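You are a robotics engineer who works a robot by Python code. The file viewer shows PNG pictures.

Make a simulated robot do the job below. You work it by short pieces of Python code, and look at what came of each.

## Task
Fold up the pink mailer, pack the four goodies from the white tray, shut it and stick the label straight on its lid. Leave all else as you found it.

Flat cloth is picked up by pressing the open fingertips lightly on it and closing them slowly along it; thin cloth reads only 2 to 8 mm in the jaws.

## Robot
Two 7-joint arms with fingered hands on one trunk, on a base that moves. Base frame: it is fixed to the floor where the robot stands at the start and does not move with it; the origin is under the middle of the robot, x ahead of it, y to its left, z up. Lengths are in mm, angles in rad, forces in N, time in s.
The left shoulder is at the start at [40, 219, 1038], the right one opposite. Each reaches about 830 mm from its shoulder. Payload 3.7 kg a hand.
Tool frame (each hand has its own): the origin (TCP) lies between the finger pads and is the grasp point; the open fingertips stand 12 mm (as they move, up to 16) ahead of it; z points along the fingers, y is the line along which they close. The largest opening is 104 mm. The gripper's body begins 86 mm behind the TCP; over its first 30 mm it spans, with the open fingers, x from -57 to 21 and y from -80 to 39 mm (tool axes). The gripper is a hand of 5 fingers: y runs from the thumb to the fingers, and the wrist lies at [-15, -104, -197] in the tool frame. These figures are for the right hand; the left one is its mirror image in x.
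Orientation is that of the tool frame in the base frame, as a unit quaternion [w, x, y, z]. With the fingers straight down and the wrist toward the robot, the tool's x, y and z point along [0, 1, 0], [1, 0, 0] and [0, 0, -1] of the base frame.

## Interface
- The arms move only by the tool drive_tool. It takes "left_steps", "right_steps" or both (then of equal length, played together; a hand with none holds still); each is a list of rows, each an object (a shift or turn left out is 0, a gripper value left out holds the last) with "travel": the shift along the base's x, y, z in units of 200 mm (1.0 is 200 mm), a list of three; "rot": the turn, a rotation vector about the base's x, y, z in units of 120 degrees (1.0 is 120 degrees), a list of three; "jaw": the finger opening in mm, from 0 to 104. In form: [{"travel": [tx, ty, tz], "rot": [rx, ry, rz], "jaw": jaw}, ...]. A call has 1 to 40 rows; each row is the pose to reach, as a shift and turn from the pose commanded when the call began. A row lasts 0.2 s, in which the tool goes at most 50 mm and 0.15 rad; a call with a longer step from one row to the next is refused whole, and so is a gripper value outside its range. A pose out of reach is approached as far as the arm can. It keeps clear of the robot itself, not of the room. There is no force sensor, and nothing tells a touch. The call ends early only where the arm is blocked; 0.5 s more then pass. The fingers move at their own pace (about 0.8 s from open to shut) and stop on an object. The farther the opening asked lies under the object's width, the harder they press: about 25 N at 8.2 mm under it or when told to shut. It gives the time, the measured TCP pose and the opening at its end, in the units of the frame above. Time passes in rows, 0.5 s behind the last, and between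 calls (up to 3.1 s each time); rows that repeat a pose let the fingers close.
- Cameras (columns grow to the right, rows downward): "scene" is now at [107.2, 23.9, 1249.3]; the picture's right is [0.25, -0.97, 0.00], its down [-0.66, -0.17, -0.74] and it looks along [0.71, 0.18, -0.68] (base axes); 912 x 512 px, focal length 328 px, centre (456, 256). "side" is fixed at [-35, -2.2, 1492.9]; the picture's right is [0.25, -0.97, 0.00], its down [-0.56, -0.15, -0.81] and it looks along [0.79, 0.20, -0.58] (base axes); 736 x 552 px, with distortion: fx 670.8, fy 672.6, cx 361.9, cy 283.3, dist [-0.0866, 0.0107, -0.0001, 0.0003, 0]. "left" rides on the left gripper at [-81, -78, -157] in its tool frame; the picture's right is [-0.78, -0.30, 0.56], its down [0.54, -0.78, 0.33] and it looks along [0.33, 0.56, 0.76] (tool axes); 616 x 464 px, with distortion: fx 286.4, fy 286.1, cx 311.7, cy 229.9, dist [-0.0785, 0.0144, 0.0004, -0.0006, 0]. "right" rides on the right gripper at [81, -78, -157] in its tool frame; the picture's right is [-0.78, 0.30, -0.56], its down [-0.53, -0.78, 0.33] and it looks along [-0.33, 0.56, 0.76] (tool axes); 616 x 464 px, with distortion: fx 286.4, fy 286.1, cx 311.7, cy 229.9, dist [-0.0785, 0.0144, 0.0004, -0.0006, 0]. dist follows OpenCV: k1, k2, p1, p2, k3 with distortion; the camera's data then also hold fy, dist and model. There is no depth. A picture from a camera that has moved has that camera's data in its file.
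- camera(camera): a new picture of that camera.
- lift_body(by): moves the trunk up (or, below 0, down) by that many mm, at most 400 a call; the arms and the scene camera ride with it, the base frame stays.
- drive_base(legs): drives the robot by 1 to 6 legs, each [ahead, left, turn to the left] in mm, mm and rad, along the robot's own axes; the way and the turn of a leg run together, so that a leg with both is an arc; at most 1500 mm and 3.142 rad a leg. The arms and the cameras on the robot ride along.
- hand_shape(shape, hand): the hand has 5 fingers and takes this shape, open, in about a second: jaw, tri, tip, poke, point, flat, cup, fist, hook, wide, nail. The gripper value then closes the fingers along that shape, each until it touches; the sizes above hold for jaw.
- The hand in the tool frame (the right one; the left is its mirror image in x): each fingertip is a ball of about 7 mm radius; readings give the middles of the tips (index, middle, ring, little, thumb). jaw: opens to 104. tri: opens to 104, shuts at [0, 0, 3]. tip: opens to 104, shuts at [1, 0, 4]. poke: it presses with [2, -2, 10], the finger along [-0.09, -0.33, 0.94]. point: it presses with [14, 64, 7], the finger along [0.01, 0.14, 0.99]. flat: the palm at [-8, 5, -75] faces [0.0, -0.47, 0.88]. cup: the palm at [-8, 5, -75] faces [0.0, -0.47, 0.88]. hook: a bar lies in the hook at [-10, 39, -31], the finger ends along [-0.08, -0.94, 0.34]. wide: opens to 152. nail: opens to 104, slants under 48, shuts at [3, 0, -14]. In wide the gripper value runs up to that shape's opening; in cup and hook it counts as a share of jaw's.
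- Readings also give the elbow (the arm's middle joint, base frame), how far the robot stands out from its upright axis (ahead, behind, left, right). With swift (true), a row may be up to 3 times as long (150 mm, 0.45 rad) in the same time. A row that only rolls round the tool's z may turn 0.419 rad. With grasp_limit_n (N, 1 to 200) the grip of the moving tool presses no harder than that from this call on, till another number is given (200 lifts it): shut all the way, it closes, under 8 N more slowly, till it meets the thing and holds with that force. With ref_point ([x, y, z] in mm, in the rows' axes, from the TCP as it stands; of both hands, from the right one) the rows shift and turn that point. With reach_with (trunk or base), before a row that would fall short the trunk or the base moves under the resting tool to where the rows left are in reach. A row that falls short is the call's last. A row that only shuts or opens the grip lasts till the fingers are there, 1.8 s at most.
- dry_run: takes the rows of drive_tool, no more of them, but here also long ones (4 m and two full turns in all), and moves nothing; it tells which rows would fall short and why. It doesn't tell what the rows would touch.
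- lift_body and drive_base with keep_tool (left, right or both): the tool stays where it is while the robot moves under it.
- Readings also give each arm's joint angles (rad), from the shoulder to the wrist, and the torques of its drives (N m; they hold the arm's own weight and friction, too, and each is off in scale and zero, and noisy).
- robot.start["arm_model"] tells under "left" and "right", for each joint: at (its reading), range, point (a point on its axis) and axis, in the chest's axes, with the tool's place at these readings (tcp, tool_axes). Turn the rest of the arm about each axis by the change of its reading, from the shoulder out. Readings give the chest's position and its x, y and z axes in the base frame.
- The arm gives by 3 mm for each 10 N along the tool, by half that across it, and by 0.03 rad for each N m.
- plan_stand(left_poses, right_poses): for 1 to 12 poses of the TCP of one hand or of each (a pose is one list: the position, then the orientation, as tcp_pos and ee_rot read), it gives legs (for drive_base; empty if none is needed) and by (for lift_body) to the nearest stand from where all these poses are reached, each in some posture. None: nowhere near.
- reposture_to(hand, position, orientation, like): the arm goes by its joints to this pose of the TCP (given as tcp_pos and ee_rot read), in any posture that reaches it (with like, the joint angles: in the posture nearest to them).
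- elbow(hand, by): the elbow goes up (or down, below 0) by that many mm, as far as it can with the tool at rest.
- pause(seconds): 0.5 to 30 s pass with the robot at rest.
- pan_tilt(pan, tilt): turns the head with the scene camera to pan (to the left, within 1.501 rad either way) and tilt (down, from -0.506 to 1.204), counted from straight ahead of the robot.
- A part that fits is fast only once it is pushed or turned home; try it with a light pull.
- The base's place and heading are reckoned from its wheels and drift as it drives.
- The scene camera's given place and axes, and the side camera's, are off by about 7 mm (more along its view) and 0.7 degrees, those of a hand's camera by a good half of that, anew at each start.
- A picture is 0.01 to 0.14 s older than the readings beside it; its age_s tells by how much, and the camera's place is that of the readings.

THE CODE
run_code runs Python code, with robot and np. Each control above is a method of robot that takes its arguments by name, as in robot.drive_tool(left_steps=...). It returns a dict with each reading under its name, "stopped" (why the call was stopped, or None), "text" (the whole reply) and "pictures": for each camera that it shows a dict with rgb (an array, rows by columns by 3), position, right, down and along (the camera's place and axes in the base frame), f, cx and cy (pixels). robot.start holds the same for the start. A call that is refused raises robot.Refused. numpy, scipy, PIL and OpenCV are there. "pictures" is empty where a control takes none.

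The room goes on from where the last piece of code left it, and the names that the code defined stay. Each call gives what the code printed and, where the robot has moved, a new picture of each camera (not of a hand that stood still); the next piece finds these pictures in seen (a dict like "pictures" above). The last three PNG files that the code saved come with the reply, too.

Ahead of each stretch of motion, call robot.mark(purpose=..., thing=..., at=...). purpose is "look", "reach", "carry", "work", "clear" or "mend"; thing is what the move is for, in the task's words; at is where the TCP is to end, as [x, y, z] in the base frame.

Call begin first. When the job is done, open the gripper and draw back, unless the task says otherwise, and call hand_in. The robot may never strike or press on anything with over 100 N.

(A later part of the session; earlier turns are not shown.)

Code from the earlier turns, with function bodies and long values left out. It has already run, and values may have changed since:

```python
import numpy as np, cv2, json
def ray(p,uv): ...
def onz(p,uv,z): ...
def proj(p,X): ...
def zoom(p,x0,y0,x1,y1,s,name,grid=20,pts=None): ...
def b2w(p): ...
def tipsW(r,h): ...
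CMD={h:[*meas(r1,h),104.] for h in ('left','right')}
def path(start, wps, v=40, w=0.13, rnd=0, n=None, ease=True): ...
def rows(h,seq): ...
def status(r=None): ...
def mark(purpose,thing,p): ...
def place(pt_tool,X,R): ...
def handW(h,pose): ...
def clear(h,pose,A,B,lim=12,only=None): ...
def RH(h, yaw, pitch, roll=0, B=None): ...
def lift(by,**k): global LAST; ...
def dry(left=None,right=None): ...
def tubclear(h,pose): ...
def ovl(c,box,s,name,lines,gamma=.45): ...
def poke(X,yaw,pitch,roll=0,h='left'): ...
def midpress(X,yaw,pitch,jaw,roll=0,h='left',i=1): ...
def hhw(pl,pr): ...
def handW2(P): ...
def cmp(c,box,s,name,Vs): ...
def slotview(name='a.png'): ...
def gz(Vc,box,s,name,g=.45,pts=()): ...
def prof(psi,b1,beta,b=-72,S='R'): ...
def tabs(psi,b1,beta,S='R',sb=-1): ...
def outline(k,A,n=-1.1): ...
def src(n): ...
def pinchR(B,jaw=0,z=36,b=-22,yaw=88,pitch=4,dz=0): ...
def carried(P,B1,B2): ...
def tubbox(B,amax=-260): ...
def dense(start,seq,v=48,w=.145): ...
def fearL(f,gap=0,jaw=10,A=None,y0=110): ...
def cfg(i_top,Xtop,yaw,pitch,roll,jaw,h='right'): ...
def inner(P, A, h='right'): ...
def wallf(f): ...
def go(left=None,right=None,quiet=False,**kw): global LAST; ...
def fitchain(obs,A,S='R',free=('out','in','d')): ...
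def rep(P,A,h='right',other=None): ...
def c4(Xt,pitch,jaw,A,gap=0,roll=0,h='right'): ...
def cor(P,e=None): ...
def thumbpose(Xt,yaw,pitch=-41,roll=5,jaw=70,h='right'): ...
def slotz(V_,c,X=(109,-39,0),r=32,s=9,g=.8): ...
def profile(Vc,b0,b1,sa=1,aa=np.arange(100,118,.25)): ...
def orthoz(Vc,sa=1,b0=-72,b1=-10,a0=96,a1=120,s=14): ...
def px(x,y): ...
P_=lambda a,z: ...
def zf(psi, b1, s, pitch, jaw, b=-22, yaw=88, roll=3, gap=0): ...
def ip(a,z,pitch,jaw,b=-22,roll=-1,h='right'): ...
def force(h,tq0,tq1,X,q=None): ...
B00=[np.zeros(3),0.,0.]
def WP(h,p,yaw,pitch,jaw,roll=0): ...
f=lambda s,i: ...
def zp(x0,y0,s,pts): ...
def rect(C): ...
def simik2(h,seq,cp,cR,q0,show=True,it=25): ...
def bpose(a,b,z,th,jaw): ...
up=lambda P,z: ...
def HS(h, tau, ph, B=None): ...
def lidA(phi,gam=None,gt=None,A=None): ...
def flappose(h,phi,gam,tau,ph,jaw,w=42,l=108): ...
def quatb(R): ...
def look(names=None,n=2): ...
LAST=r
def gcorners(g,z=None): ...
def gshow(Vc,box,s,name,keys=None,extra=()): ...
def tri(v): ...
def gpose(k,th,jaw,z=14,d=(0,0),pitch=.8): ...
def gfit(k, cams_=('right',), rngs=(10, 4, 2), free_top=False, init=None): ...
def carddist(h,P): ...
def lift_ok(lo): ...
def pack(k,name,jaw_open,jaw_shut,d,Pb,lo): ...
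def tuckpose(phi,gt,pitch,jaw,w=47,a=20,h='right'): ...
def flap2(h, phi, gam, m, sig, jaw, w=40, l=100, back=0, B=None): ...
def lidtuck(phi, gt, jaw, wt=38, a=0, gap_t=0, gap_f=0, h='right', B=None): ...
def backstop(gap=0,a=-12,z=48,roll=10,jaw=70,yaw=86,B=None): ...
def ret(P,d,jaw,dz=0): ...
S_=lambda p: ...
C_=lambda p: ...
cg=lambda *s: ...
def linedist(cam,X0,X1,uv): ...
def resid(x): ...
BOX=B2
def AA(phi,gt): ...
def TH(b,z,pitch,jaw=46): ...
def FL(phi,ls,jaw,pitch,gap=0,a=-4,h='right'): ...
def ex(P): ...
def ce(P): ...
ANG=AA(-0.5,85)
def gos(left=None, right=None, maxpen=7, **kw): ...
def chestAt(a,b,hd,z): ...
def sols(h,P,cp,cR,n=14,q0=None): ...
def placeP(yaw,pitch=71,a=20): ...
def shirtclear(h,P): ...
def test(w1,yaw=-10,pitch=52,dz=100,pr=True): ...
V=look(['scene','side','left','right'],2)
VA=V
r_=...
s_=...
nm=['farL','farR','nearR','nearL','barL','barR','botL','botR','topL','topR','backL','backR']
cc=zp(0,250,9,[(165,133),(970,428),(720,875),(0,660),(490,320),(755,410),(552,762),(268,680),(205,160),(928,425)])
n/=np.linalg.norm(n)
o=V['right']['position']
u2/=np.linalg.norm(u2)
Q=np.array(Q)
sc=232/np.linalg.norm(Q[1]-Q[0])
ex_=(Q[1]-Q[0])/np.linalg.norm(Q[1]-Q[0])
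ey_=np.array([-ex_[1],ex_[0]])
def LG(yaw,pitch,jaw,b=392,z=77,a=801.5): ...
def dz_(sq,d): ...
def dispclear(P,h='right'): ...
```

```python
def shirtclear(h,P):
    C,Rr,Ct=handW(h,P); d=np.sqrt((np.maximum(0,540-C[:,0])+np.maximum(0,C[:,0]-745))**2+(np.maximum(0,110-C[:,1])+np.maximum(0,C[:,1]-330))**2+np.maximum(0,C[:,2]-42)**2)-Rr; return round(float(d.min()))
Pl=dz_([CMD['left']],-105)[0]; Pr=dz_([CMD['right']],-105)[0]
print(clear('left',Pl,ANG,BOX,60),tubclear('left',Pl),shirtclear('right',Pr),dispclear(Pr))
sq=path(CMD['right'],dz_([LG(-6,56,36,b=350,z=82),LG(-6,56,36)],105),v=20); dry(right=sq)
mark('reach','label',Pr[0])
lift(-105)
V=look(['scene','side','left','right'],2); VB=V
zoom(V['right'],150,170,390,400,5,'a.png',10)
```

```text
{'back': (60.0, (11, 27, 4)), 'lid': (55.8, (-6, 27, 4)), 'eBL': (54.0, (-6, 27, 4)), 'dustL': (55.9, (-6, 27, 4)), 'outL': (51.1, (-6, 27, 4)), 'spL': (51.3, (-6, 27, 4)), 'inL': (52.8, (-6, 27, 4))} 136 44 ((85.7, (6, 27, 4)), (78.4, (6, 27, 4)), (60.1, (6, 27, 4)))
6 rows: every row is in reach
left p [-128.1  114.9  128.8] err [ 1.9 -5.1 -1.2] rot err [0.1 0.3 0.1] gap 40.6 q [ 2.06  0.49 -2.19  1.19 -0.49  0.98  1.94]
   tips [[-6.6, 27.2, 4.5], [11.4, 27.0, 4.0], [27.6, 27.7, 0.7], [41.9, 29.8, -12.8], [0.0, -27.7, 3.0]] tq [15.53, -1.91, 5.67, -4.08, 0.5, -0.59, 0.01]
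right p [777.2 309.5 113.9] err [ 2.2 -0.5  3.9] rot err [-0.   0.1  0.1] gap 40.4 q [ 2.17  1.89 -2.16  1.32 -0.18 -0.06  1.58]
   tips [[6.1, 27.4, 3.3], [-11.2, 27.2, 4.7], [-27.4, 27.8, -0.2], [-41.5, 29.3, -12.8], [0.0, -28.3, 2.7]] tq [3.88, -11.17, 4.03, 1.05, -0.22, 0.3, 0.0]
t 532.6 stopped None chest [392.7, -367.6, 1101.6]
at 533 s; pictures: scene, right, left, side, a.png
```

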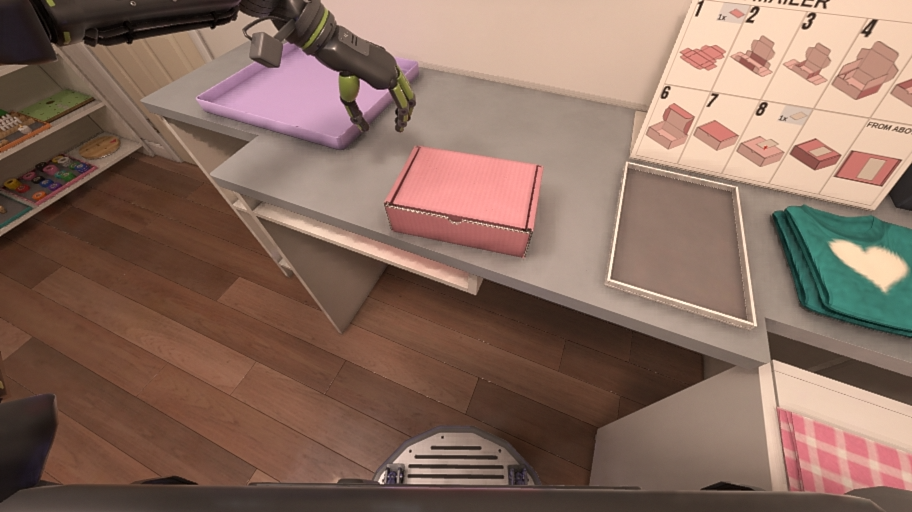

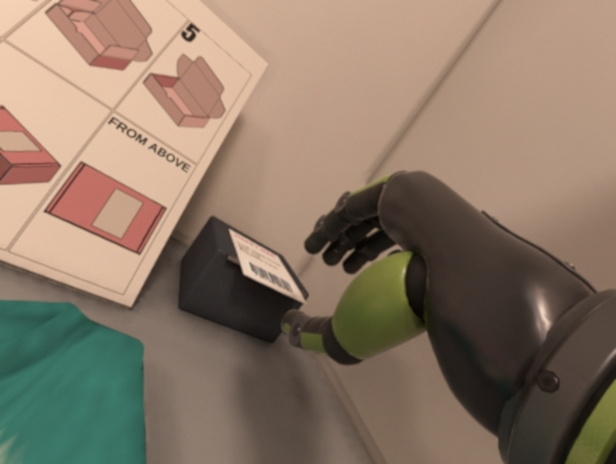

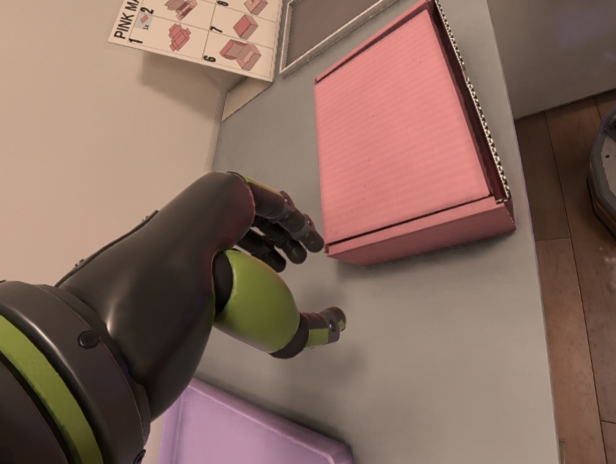

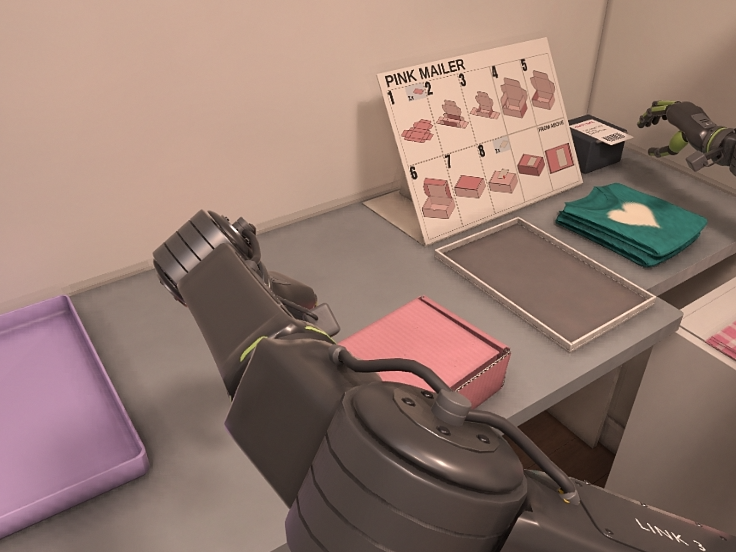

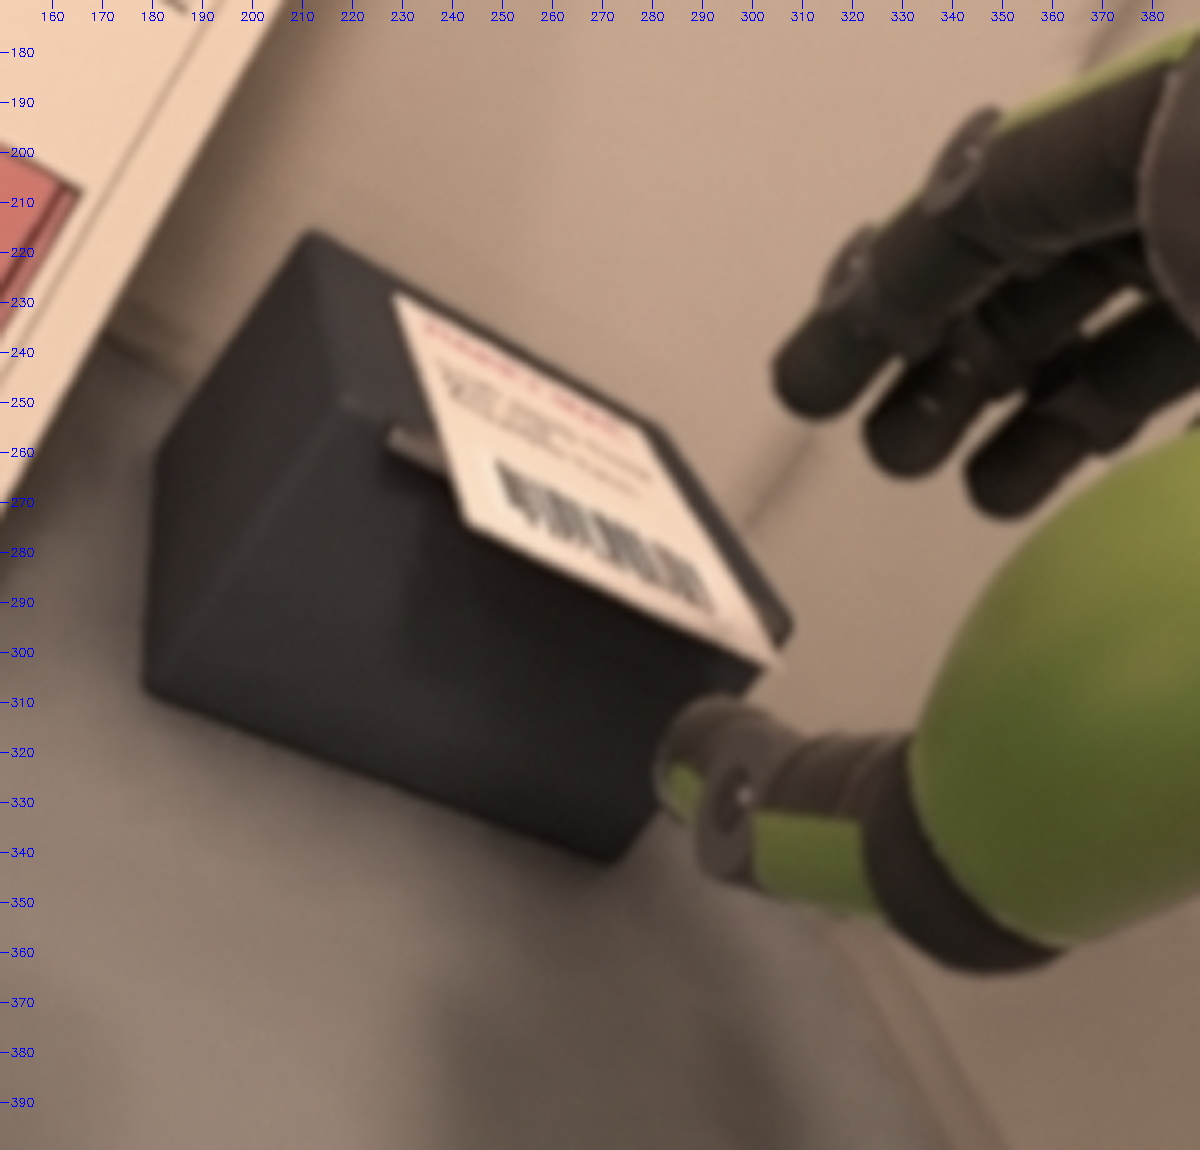

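```python
r2_=zp(150,170,5,[(392,290),(638,425),(788,672),(468,524),(387,445)])
for n_,a_,b_,c_ in zip(nm,r_,s_,r2_):
    X=tri([(VA['right'],a_),(VB['right'],c_)]); X2=tri([(VA['right'],a_),(VB['right'],c_),(VA['side'],b_)])
    print(n_,X.round(1),X2.round(1),(proj(VB['right'],X2[None])[0]-c_).round(1))
```

```text
farL [765.3 496.1  74.4] [763.4 488.6  77.3] [ 1.  -0.5]
farR [840.9 493.7  75.9] [837.6 486.5  78.6] [ 1.4 -0.1]
nearR [842.4 380.4  73.4] [838.7 374.9  76.5] [ 1.8 -0.1]
nearL [766.2 379.8  72.6] [764.8 375.9  74.9] [ 1.  -0.6]
barL [755.4 405.3  70. ] [753.8 400.2  72.9] [ 1.5 -0.6]
at 533 s; pictures: none, as the robot has not moved
```

```python
eL_=np.array([2.3,-0.5,3.5])
def cl(P): return (P[0]-eL_,P[1],P[2])
sq=path(CMD['right'],[cl(LG(-6,55,36,b=340,z=82)),cl(LG(-6,56,36,b=366,z=75.5,a=800))],v=18,rnd=1)
print([shirtclear('right',P) for P in sq],dispclear(sq[-1]))
mark('reach','label',sq[-1][0])
gos(right=sq)
print(b2w(LAST['right_elbow']))
V=look(['side','right'],2); VC=V
zoom(V['right'],190,170,390,370,6,'a.png',10)
zoom(V['side'],560,80,736,230,6,'b.png',10)
```

```text
[42, 39, 38, 31, 26, 23] ((24.0, (6, 25, 4)), (16.9, (6, 25, 4)), (8.2, (6, 25, 4)))
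right rows 6 least clearance 44.3 end [797.4 363.6  74. ]
left p [-128.   114.7  128.4] err [ 2.  -5.3 -1.6] rot err [0.1 0.3 0.1] gap 40.6 q [ 2.07  0.48 -2.21  1.19 -0.47  0.98  1.93]
   tips [[-6.6, 27.2, 4.5], [11.4, 27.0, 4.0], [27.6, 27.7, 0.7], [41.9, 29.8, -12.8], [0.0, -27.7, 3.0]] tq [15.28, -1.75, 5.18, -4.36, 0.5, -0.47, -0.02]
right p [799.2 361.6  78. ] err [ 1.8 -2.   4. ] rot err [-0.3 -0.1  0. ] gap 36.1 q [ 1.45  1.5  -2.06  0.81  1.45  0.56  0.51]
   tips [[6.2, 24.8, 3.8], [-10.7, 24.6, 4.2], [-26.5, 25.8, 0.1], [-41.9, 28.0, -13.2], [0.1, -25.8, 2.9]] tq [6.8, 2.4, 2.23, -1.85, 0.33, 1.26, 0.09]
t 537.6 stopped None chest [392.5, -367.0, 1098.2]
[ 669.65671176 -102.31282874  220.9       ]
at 538 s; pictures: scene, right, side, a.png, b.png
```

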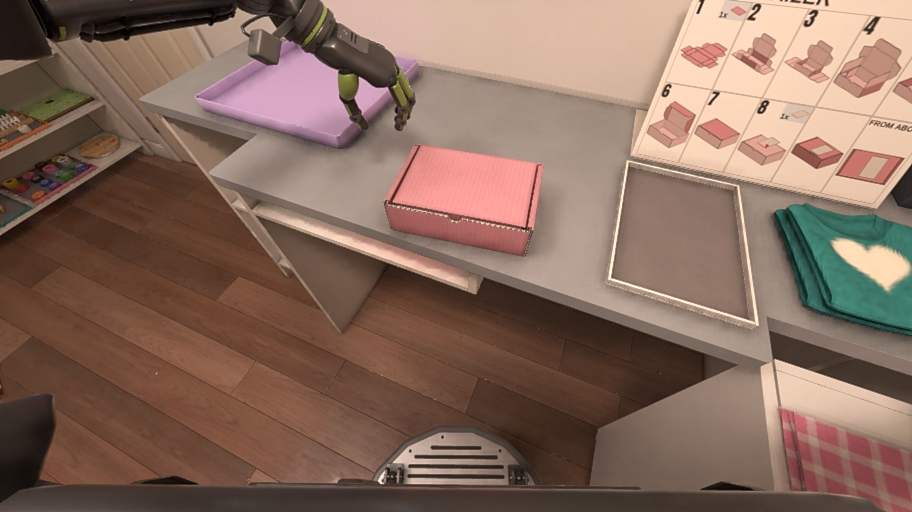

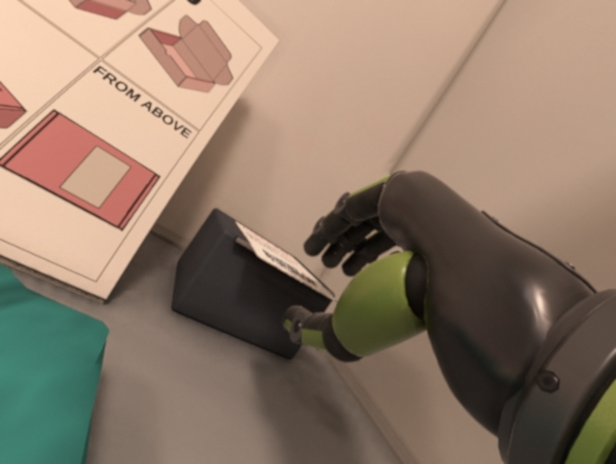

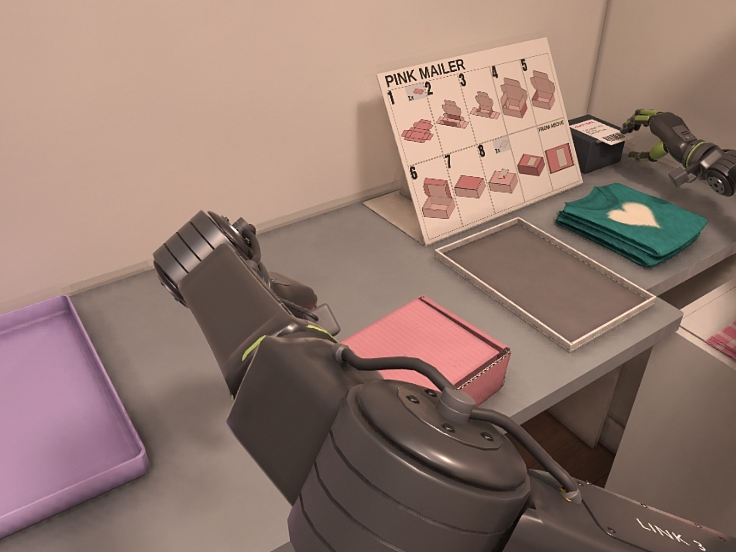

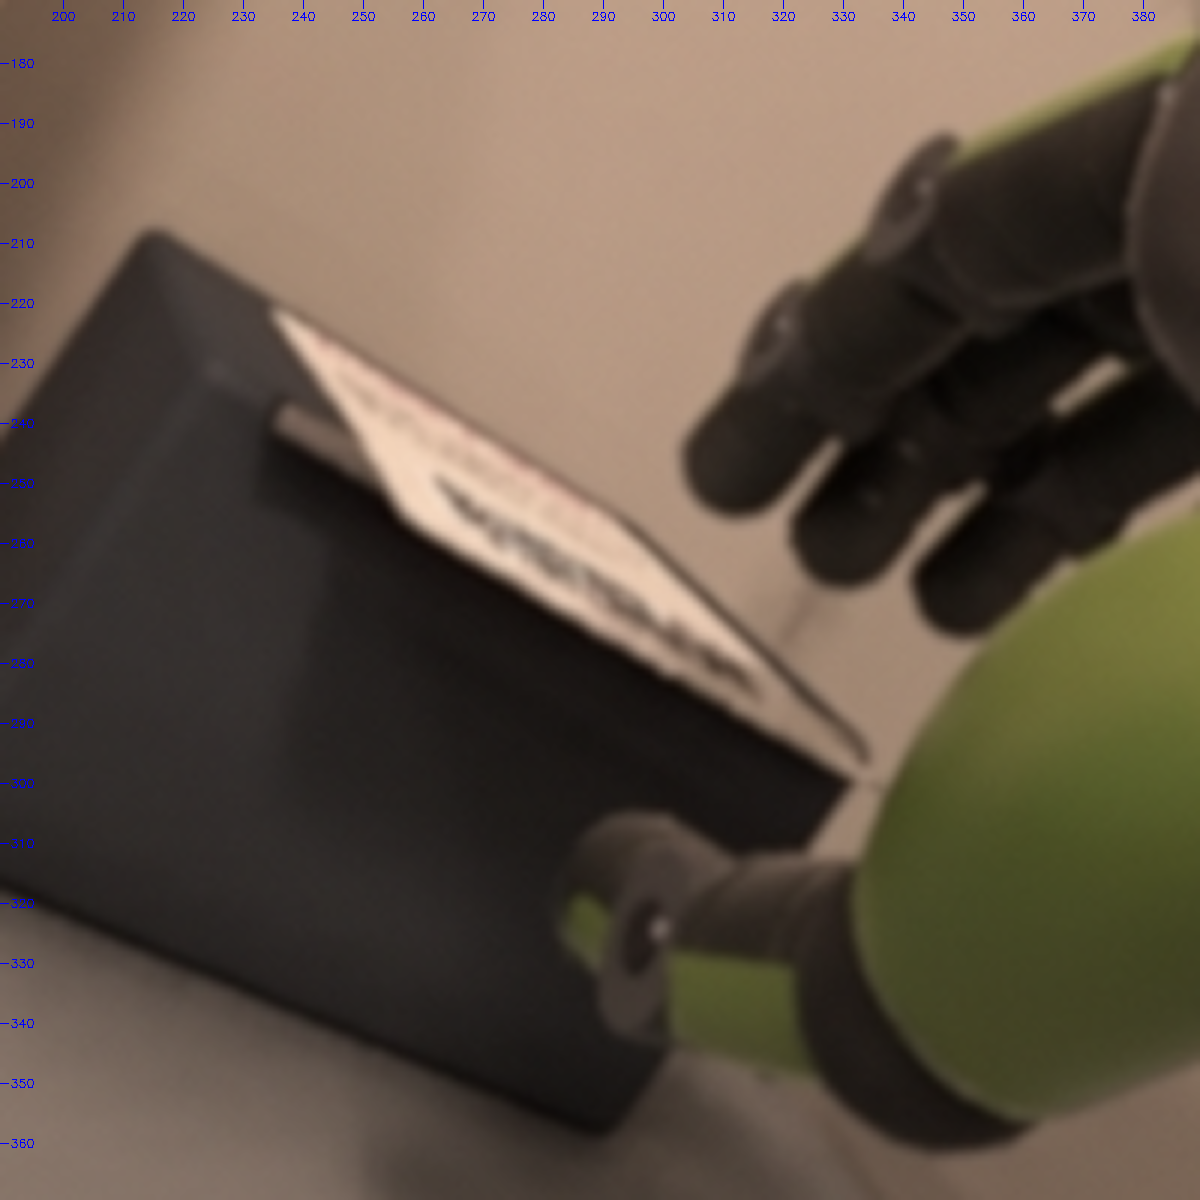

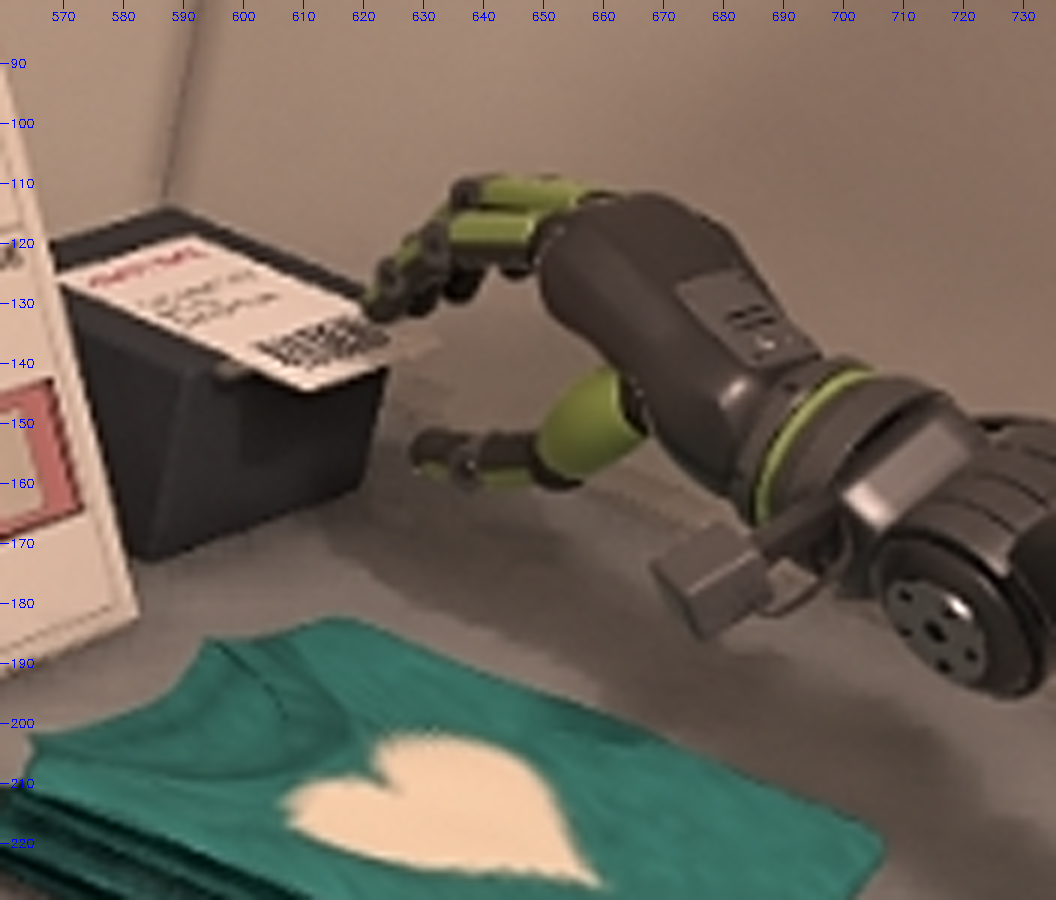

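```python
T_=tipsW(LAST,'right'); print(T_.round(1))
print('side',proj(V['side'],T_).round(1),'obs',np.round(zp(560,80,6,[(382,304),(428,447)]),1))
print('right',proj(V['right'],T_).round(1),'obs',np.round(zp(190,170,6,[(738,462),(845,532),(968,582),(620,872)]),1))
r3_=zp(190,170,6,[(270,308),(610,515),(885,795),(400,520),(272,430)])
for n_,a_,b_,c_,d_ in zip(nm,r_,s_,r2_,r3_):
    X=tri([(VA['right'],a_),(VB['right'],c_),(VC['right'],d_)]); X2=tri([(VC['right'],d_),(VA['side'],b_)])
    print(n_,X.round(1),X2.round(1),(proj(VC['right'],X2[None])[0]-d_).round(1))
for i,(us,ur) in {0:(zp(560,80,6,[(382,304)])[0],zp(190,170,6,[(738,462)])[0]),4:(zp(560,80,6,[(428,447)])[0],zp(190,170,6,[(620,872)])[0])}.items():
    print(i,(tri([(V['side'],us),(V['right'],ur)])-T_[i]).round(1))
```

```text
[[794.8 379.3  96.3]
 [811.6 377.8  96. ]
 [827.  373.4  99.3]
 [841.3 362.1 108.7]
 [797.9 349.5  55.1]]
side [[620.4 131.4]
 [626.1 130.2]
 [632.9 127.8]
 [642.7 123.9]
 [628.8 154.9]] obs [[623.2 130.2]
 [630.8 154. ]]
right [[310.7 247.6]
 [328.5 260. ]
 [348.5 268. ]
 [376.8 271.5]
 [294.6 319.4]] obs [[312.5 246.5]
 [330.3 258.2]
 [350.8 266.5]
 [292.8 314.8]]
farL [766.2 499.1  73.1] [765.1 489.9  74.9] [ 1.4 -0.8]
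farR [842.3 497.3  74.2] [838.  487.3  76.4] [ 1.9 -0.8]
nearR [843.3 382.1  72.4] [838.5 374.8  74.8] [ 2.7 -0.8]
nearL [766.3 380.7  72. ] [764.3 375.4  73.9] [ 2.  -1.2]
barL [755.3 406.1  69.4] [753.9 400.2  71.7] [ 2.2 -1.3]
0 [-0.4 -4.7  3. ]
4 [-7.6 -8.4  5.8]
at 538 s; pictures: none, as the robot has not moved
```

```python
eL_=np.array([1.8,-2,4.])
G=cl(LG(-6,56,30,b=396,z=72.7,a=803))
print(G[0]-CMD['right'][0])
sq=path(CMD['right'],[G],v=10)
t=robot.dry_run(right_steps=rows('right',sq))['text']; print(t[:200])
assert 'every row is in reach' in t
mark('reach','label',G[0])
gos(right=sq,quiet=True)
status()
V=look(['side','right'],1)
zoom(V['right'],190,170,390,370,6,'a.png',10)
zoom(V['side'],560,80,736,230,6,'b.png',10)
```

```text
[ 3.5 31.5 -3.3]
every row is in reach
right fingertips at the last pose, as now bent (base frame): [[1360.0, -177.0, 956.0], [1371.0, -189.0, 956.0], [1380.0, -203.0, 959.0], [1383.0, -220.0, 968.0], [1342.0, -201.0,
right rows 5 least clearance 42.2 end [800.9 395.1  70.7]
left p [-128.   114.8  128.3] err [ 2.  -5.2 -1.7] rot err [0.1 0.3 0.1] gap 40.6 q [ 2.08  0.48 -2.21  1.19 -0.47  0.98  1.93]
   tips [[-6.6, 27.2, 4.5], [11.4, 27.0, 4.0], [27.6, 27.7, 0.7], [41.9, 29.8, -12.8], [0.0, -27.7, 3.0]] tq [16.18, -1.33, 5.05, -3.97, 0.51, -0.45, 0.06]
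right p [804.  394.1  73.9] err [ 3.1 -1.   3.2] rot err [-0.3 -0.1  0. ] gap 31.1 q [ 1.33  1.31 -2.12  0.49  1.43  0.62  0.75]
   tips [[6.4, 22.1, 3.9], [-11.1, 23.6, 4.1], [-26.6, 22.0, -0.8], [-41.4, 23.3, -13.6], [0.3, -23.5, 3.0]] tq [9.76, 5.49, 1.53, -2.51, 0.86, 1.08, 0.02]
t 538.9 stopped None chest [392.7, -366.5, 1098.2]
at 539 s; pictures: scene, right, side, a.png, b.png
```

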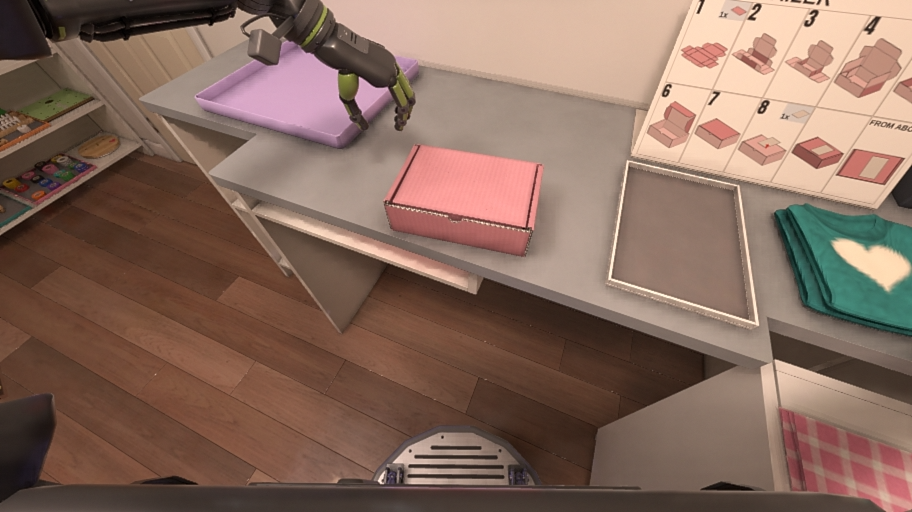

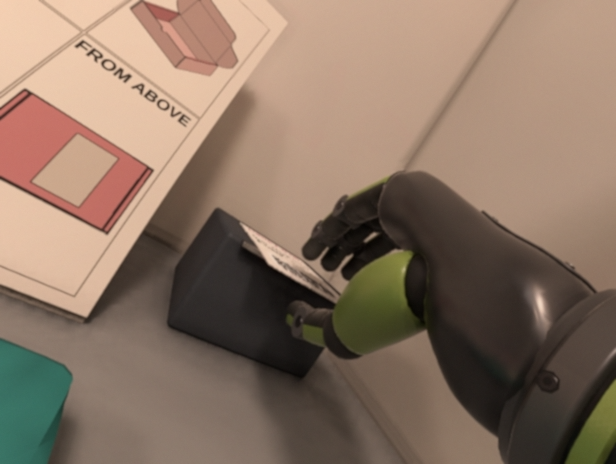

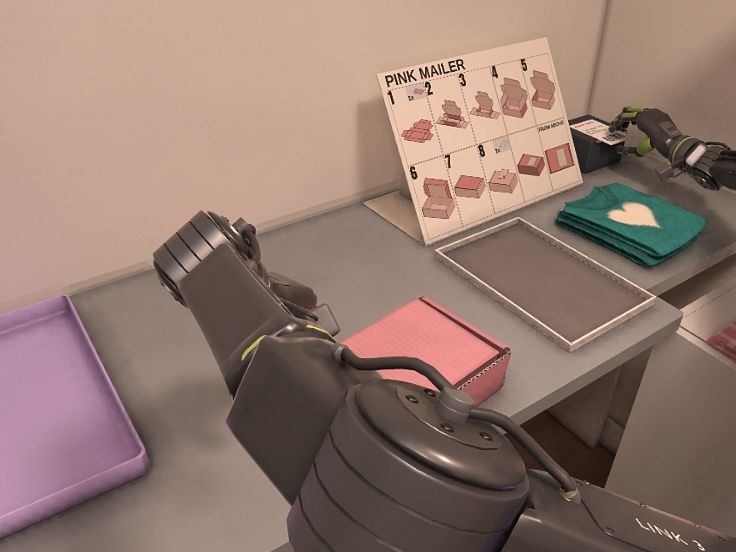

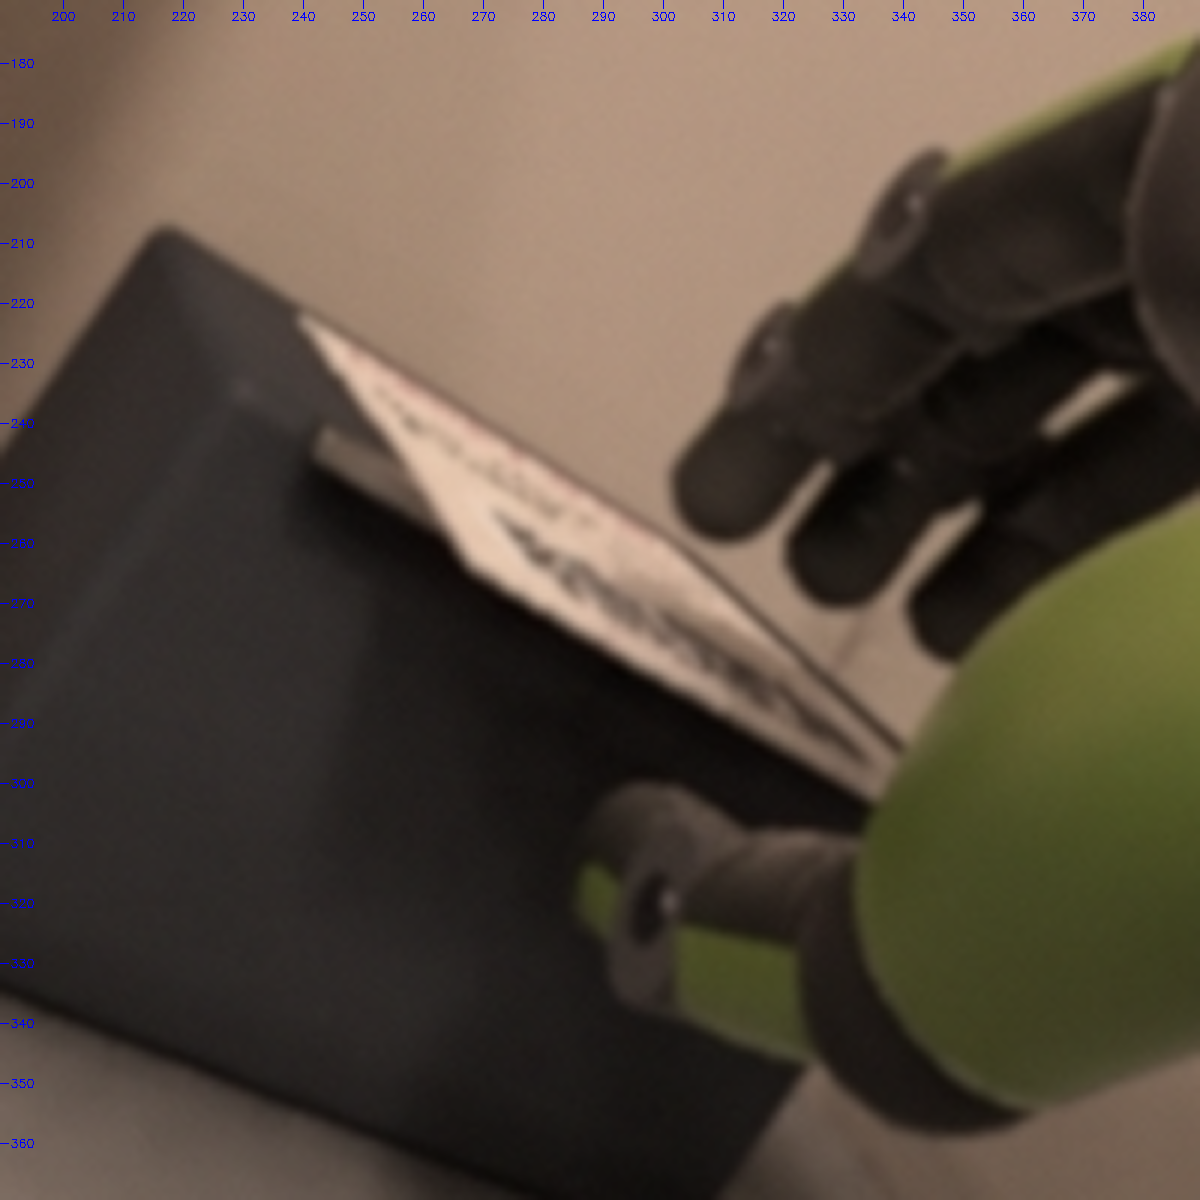

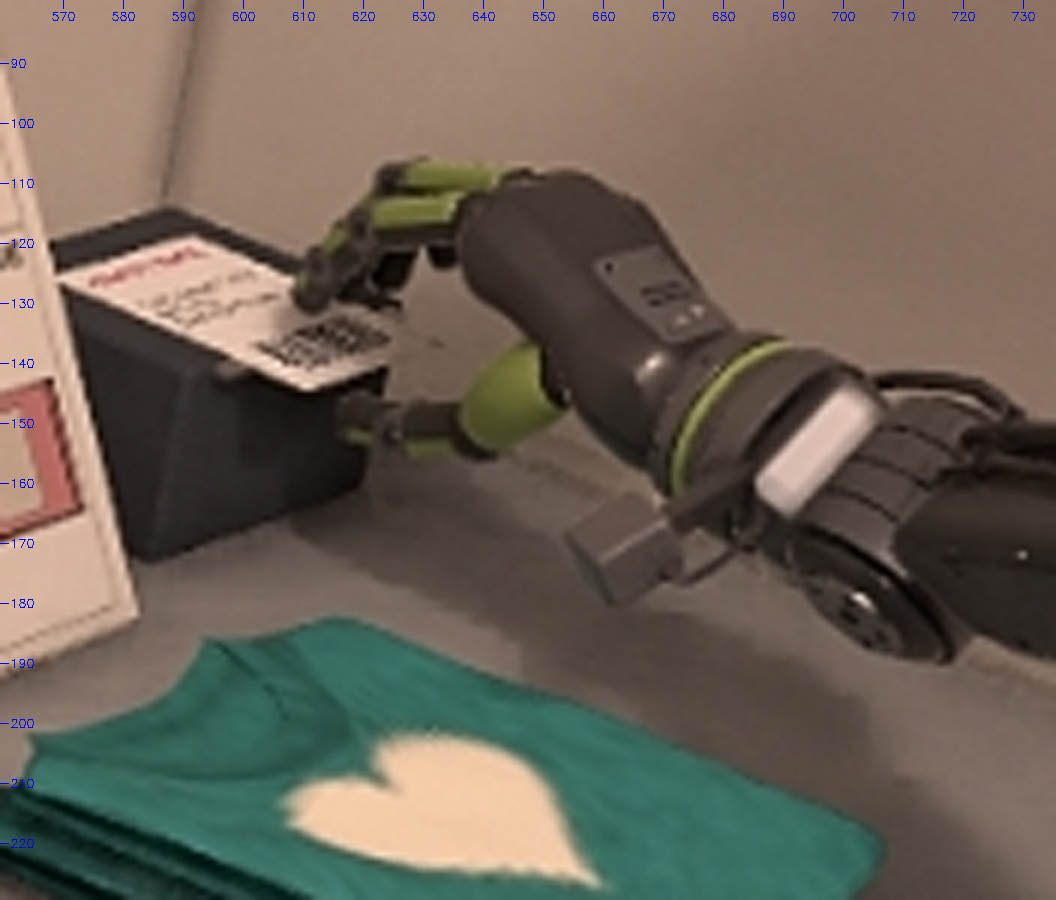

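```python
P=(CMD['right'][0],CMD['right'][1],0)
mark('reach','label',P[0])
go(right=[P],grasp_limit_n=10)
V=look(['side','right'],1)
zoom(V['right'],190,170,390,370,6,'a.png',10)
zoom(V['side'],560,80,736,230,6,'b.png',10)
```

```text
left p [-128.1  114.5  128.4] err [ 1.9 -5.5 -1.6] rot err [0.1 0.3 0.1] gap 40.6 q [ 2.07  0.48 -2.21  1.19 -0.47  0.98  1.93]
   tips [[-6.6, 27.2, 4.5], [11.4, 27.0, 4.0], [27.6, 27.7, 0.7], [41.9, 29.8, -12.8], [0.0, -27.7, 3.0]] tq [15.53, -1.87, 5.11, -4.55, 0.55, -0.43, 0.05]
right p [803.6 392.5  77.1] err [ 2.7 -2.6  6.4] rot err [-0.2 -0.2 -0.2] gap 0.2 q [ 1.33  1.31 -2.11  0.48  1.43  0.62  0.75]
   tips [[5.9, 5.6, 3.9], [-12.8, 7.2, 3.9], [-28.0, 2.8, 0.5], [-43.3, 3.0, -11.9], [0.1, -10.8, 2.5]] tq [7.35, 4.03, 0.38, -2.09, 0.57, 0.51, 0.16]
t 540.6 stopped None chest [392.5, -367.5, 1098.4]
at 541 s; pictures: scene, right, side, a.png, b.png
```

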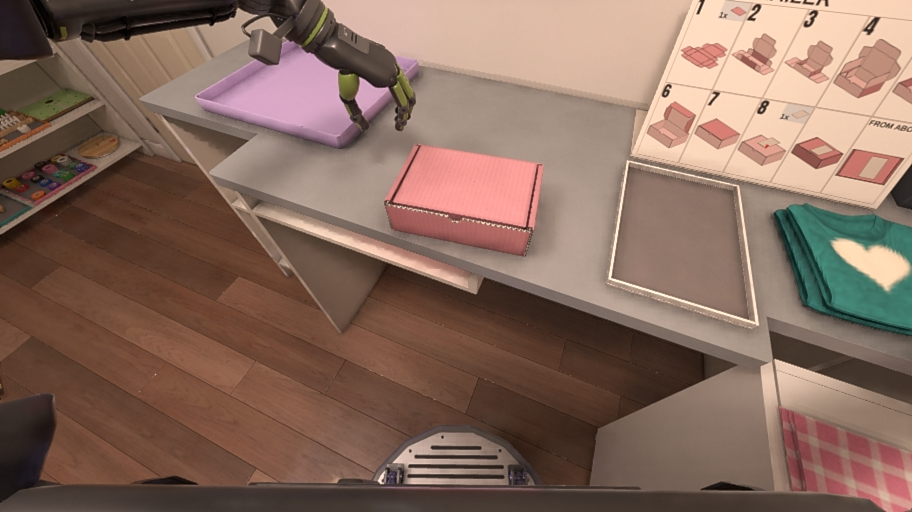

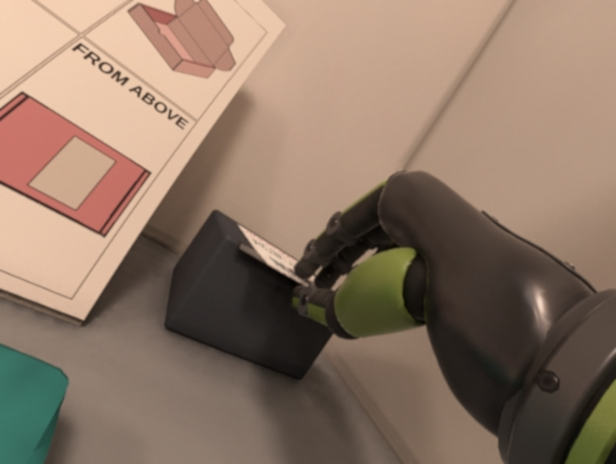

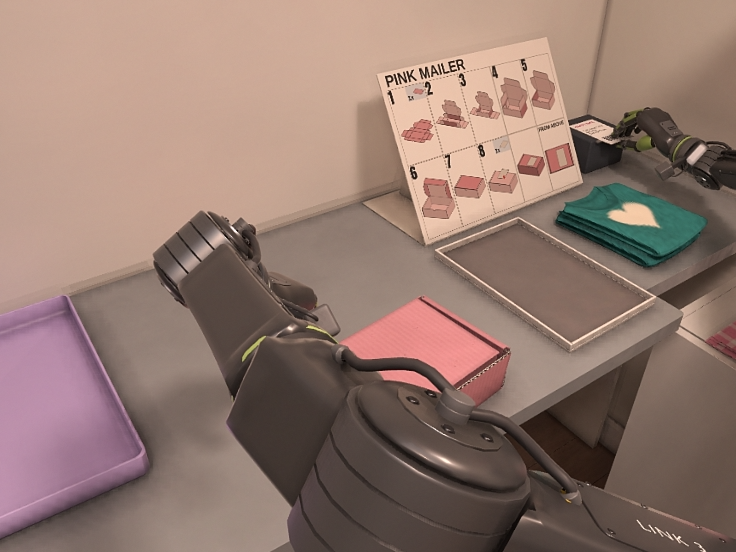

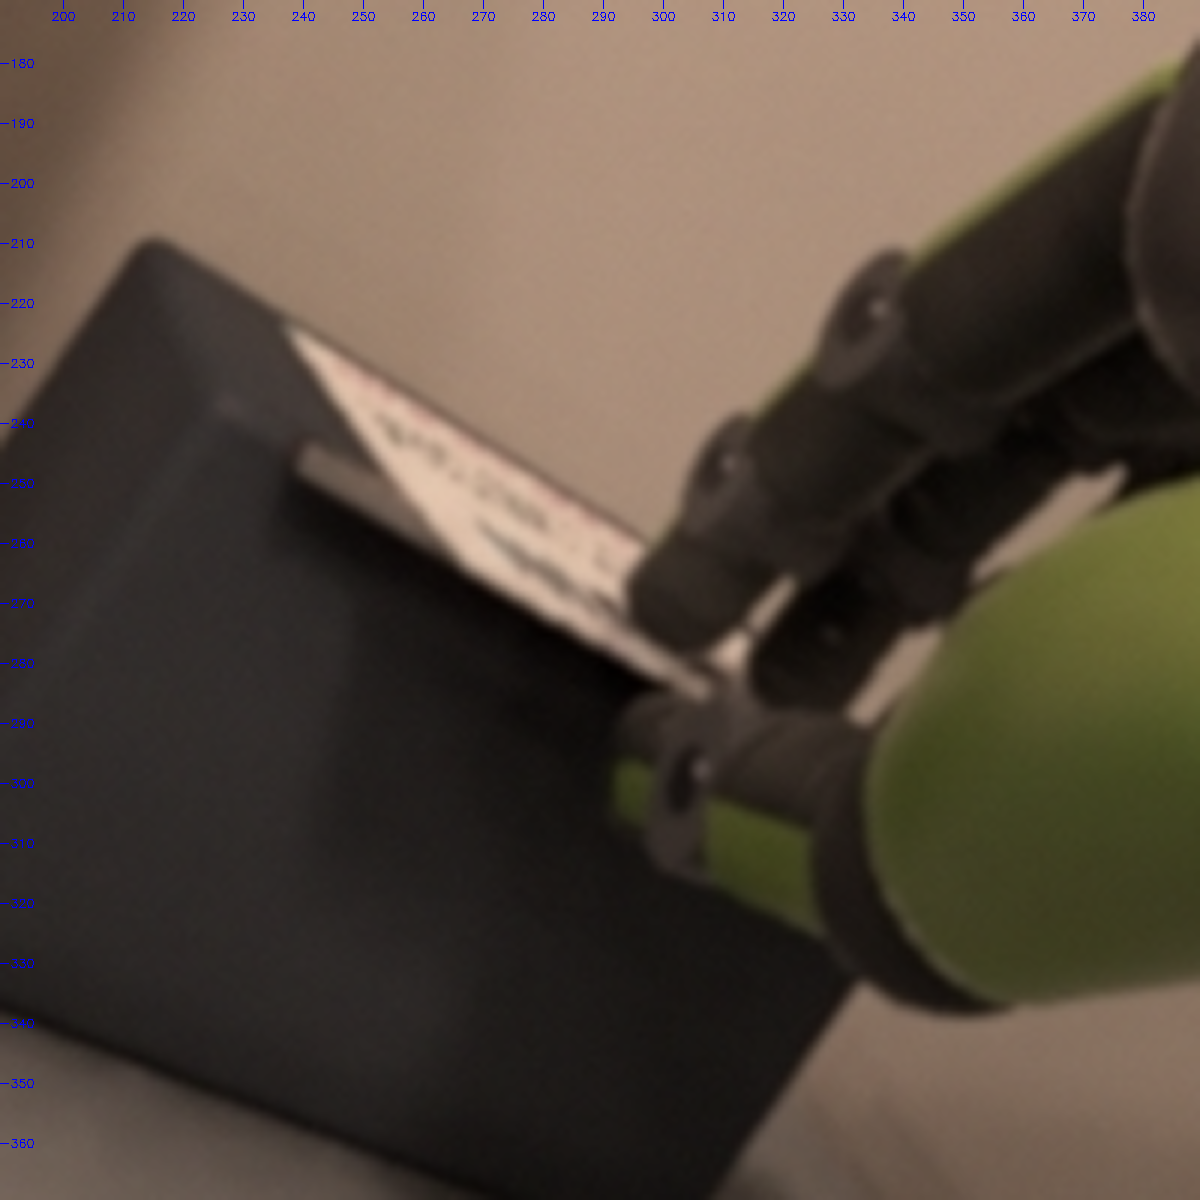

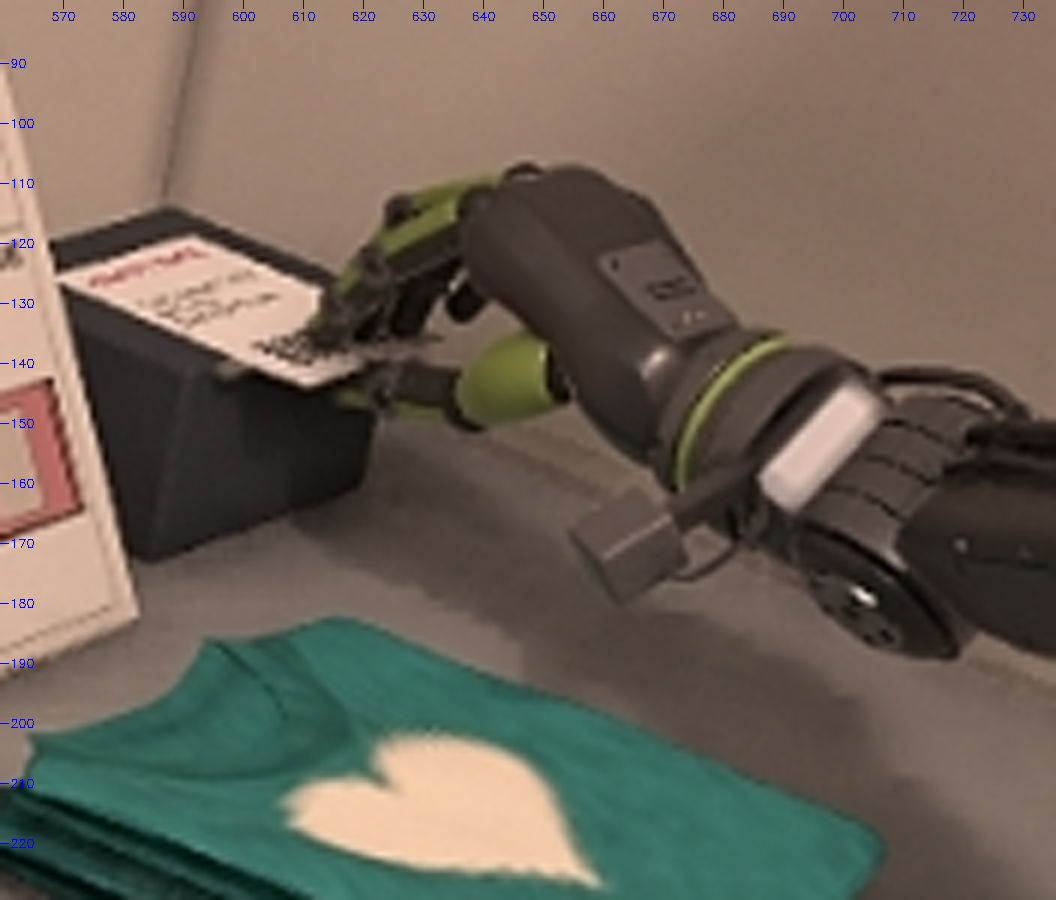

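```python
P0=CMD['right']
P=(P0[0]+np.array([0,1.5,24]),P0[1],0)
sq=path(P0,[P],v=7)
t=robot.dry_run(right_steps=rows('right',sq))['text']; assert 'every row is in reach' in t,t
mark('work','peel the label off the dispenser',P[0])
gos(right=sq)
V=look(['side','right'],1)
zoom(V['right'],150,170,390,400,5,'a.png',10)
zoom(V['side'],560,80,736,230,6,'b.png',10)
```

```text
right rows 5 least clearance 51.5 end [800.9 396.6  94.7]
left p [-128.1  115.9  128.7] err [ 1.9 -4.1 -1.3] rot err [-0.1  0.2  0.1] gap 40.6 q [ 2.07  0.48 -2.21  1.19 -0.47  0.98  1.93]
   tips [[-6.6, 27.2, 4.5], [11.4, 27.0, 4.0], [27.6, 27.7, 0.7], [41.9, 29.8, -12.8], [0.0, -27.7, 3.0]] tq [15.74, -1.76, 4.96, -4.04, 0.52, -0.46, 0.0]
right p [803.7 394.6  98.7] err [ 2.8 -2.   4. ] rot err [-0.3 -0.2 -0. ] gap 0.0 q [ 1.45  1.35 -2.11  0.55  1.32  0.56  0.76]
   tips [[6.4, 4.0, 3.2], [-10.6, 3.9, 3.4], [-27.8, 0.2, 0.7], [-41.2, 2.3, -11.8], [0.2, -5.5, 2.4]] tq [9.67, 3.01, 1.55, -1.68, 0.69, 0.95, 0.02]
t 542.7 stopped None chest [392.6, -366.9, 1098.2]
at 543 s; pictures: scene, right, side, a.png, b.png
```

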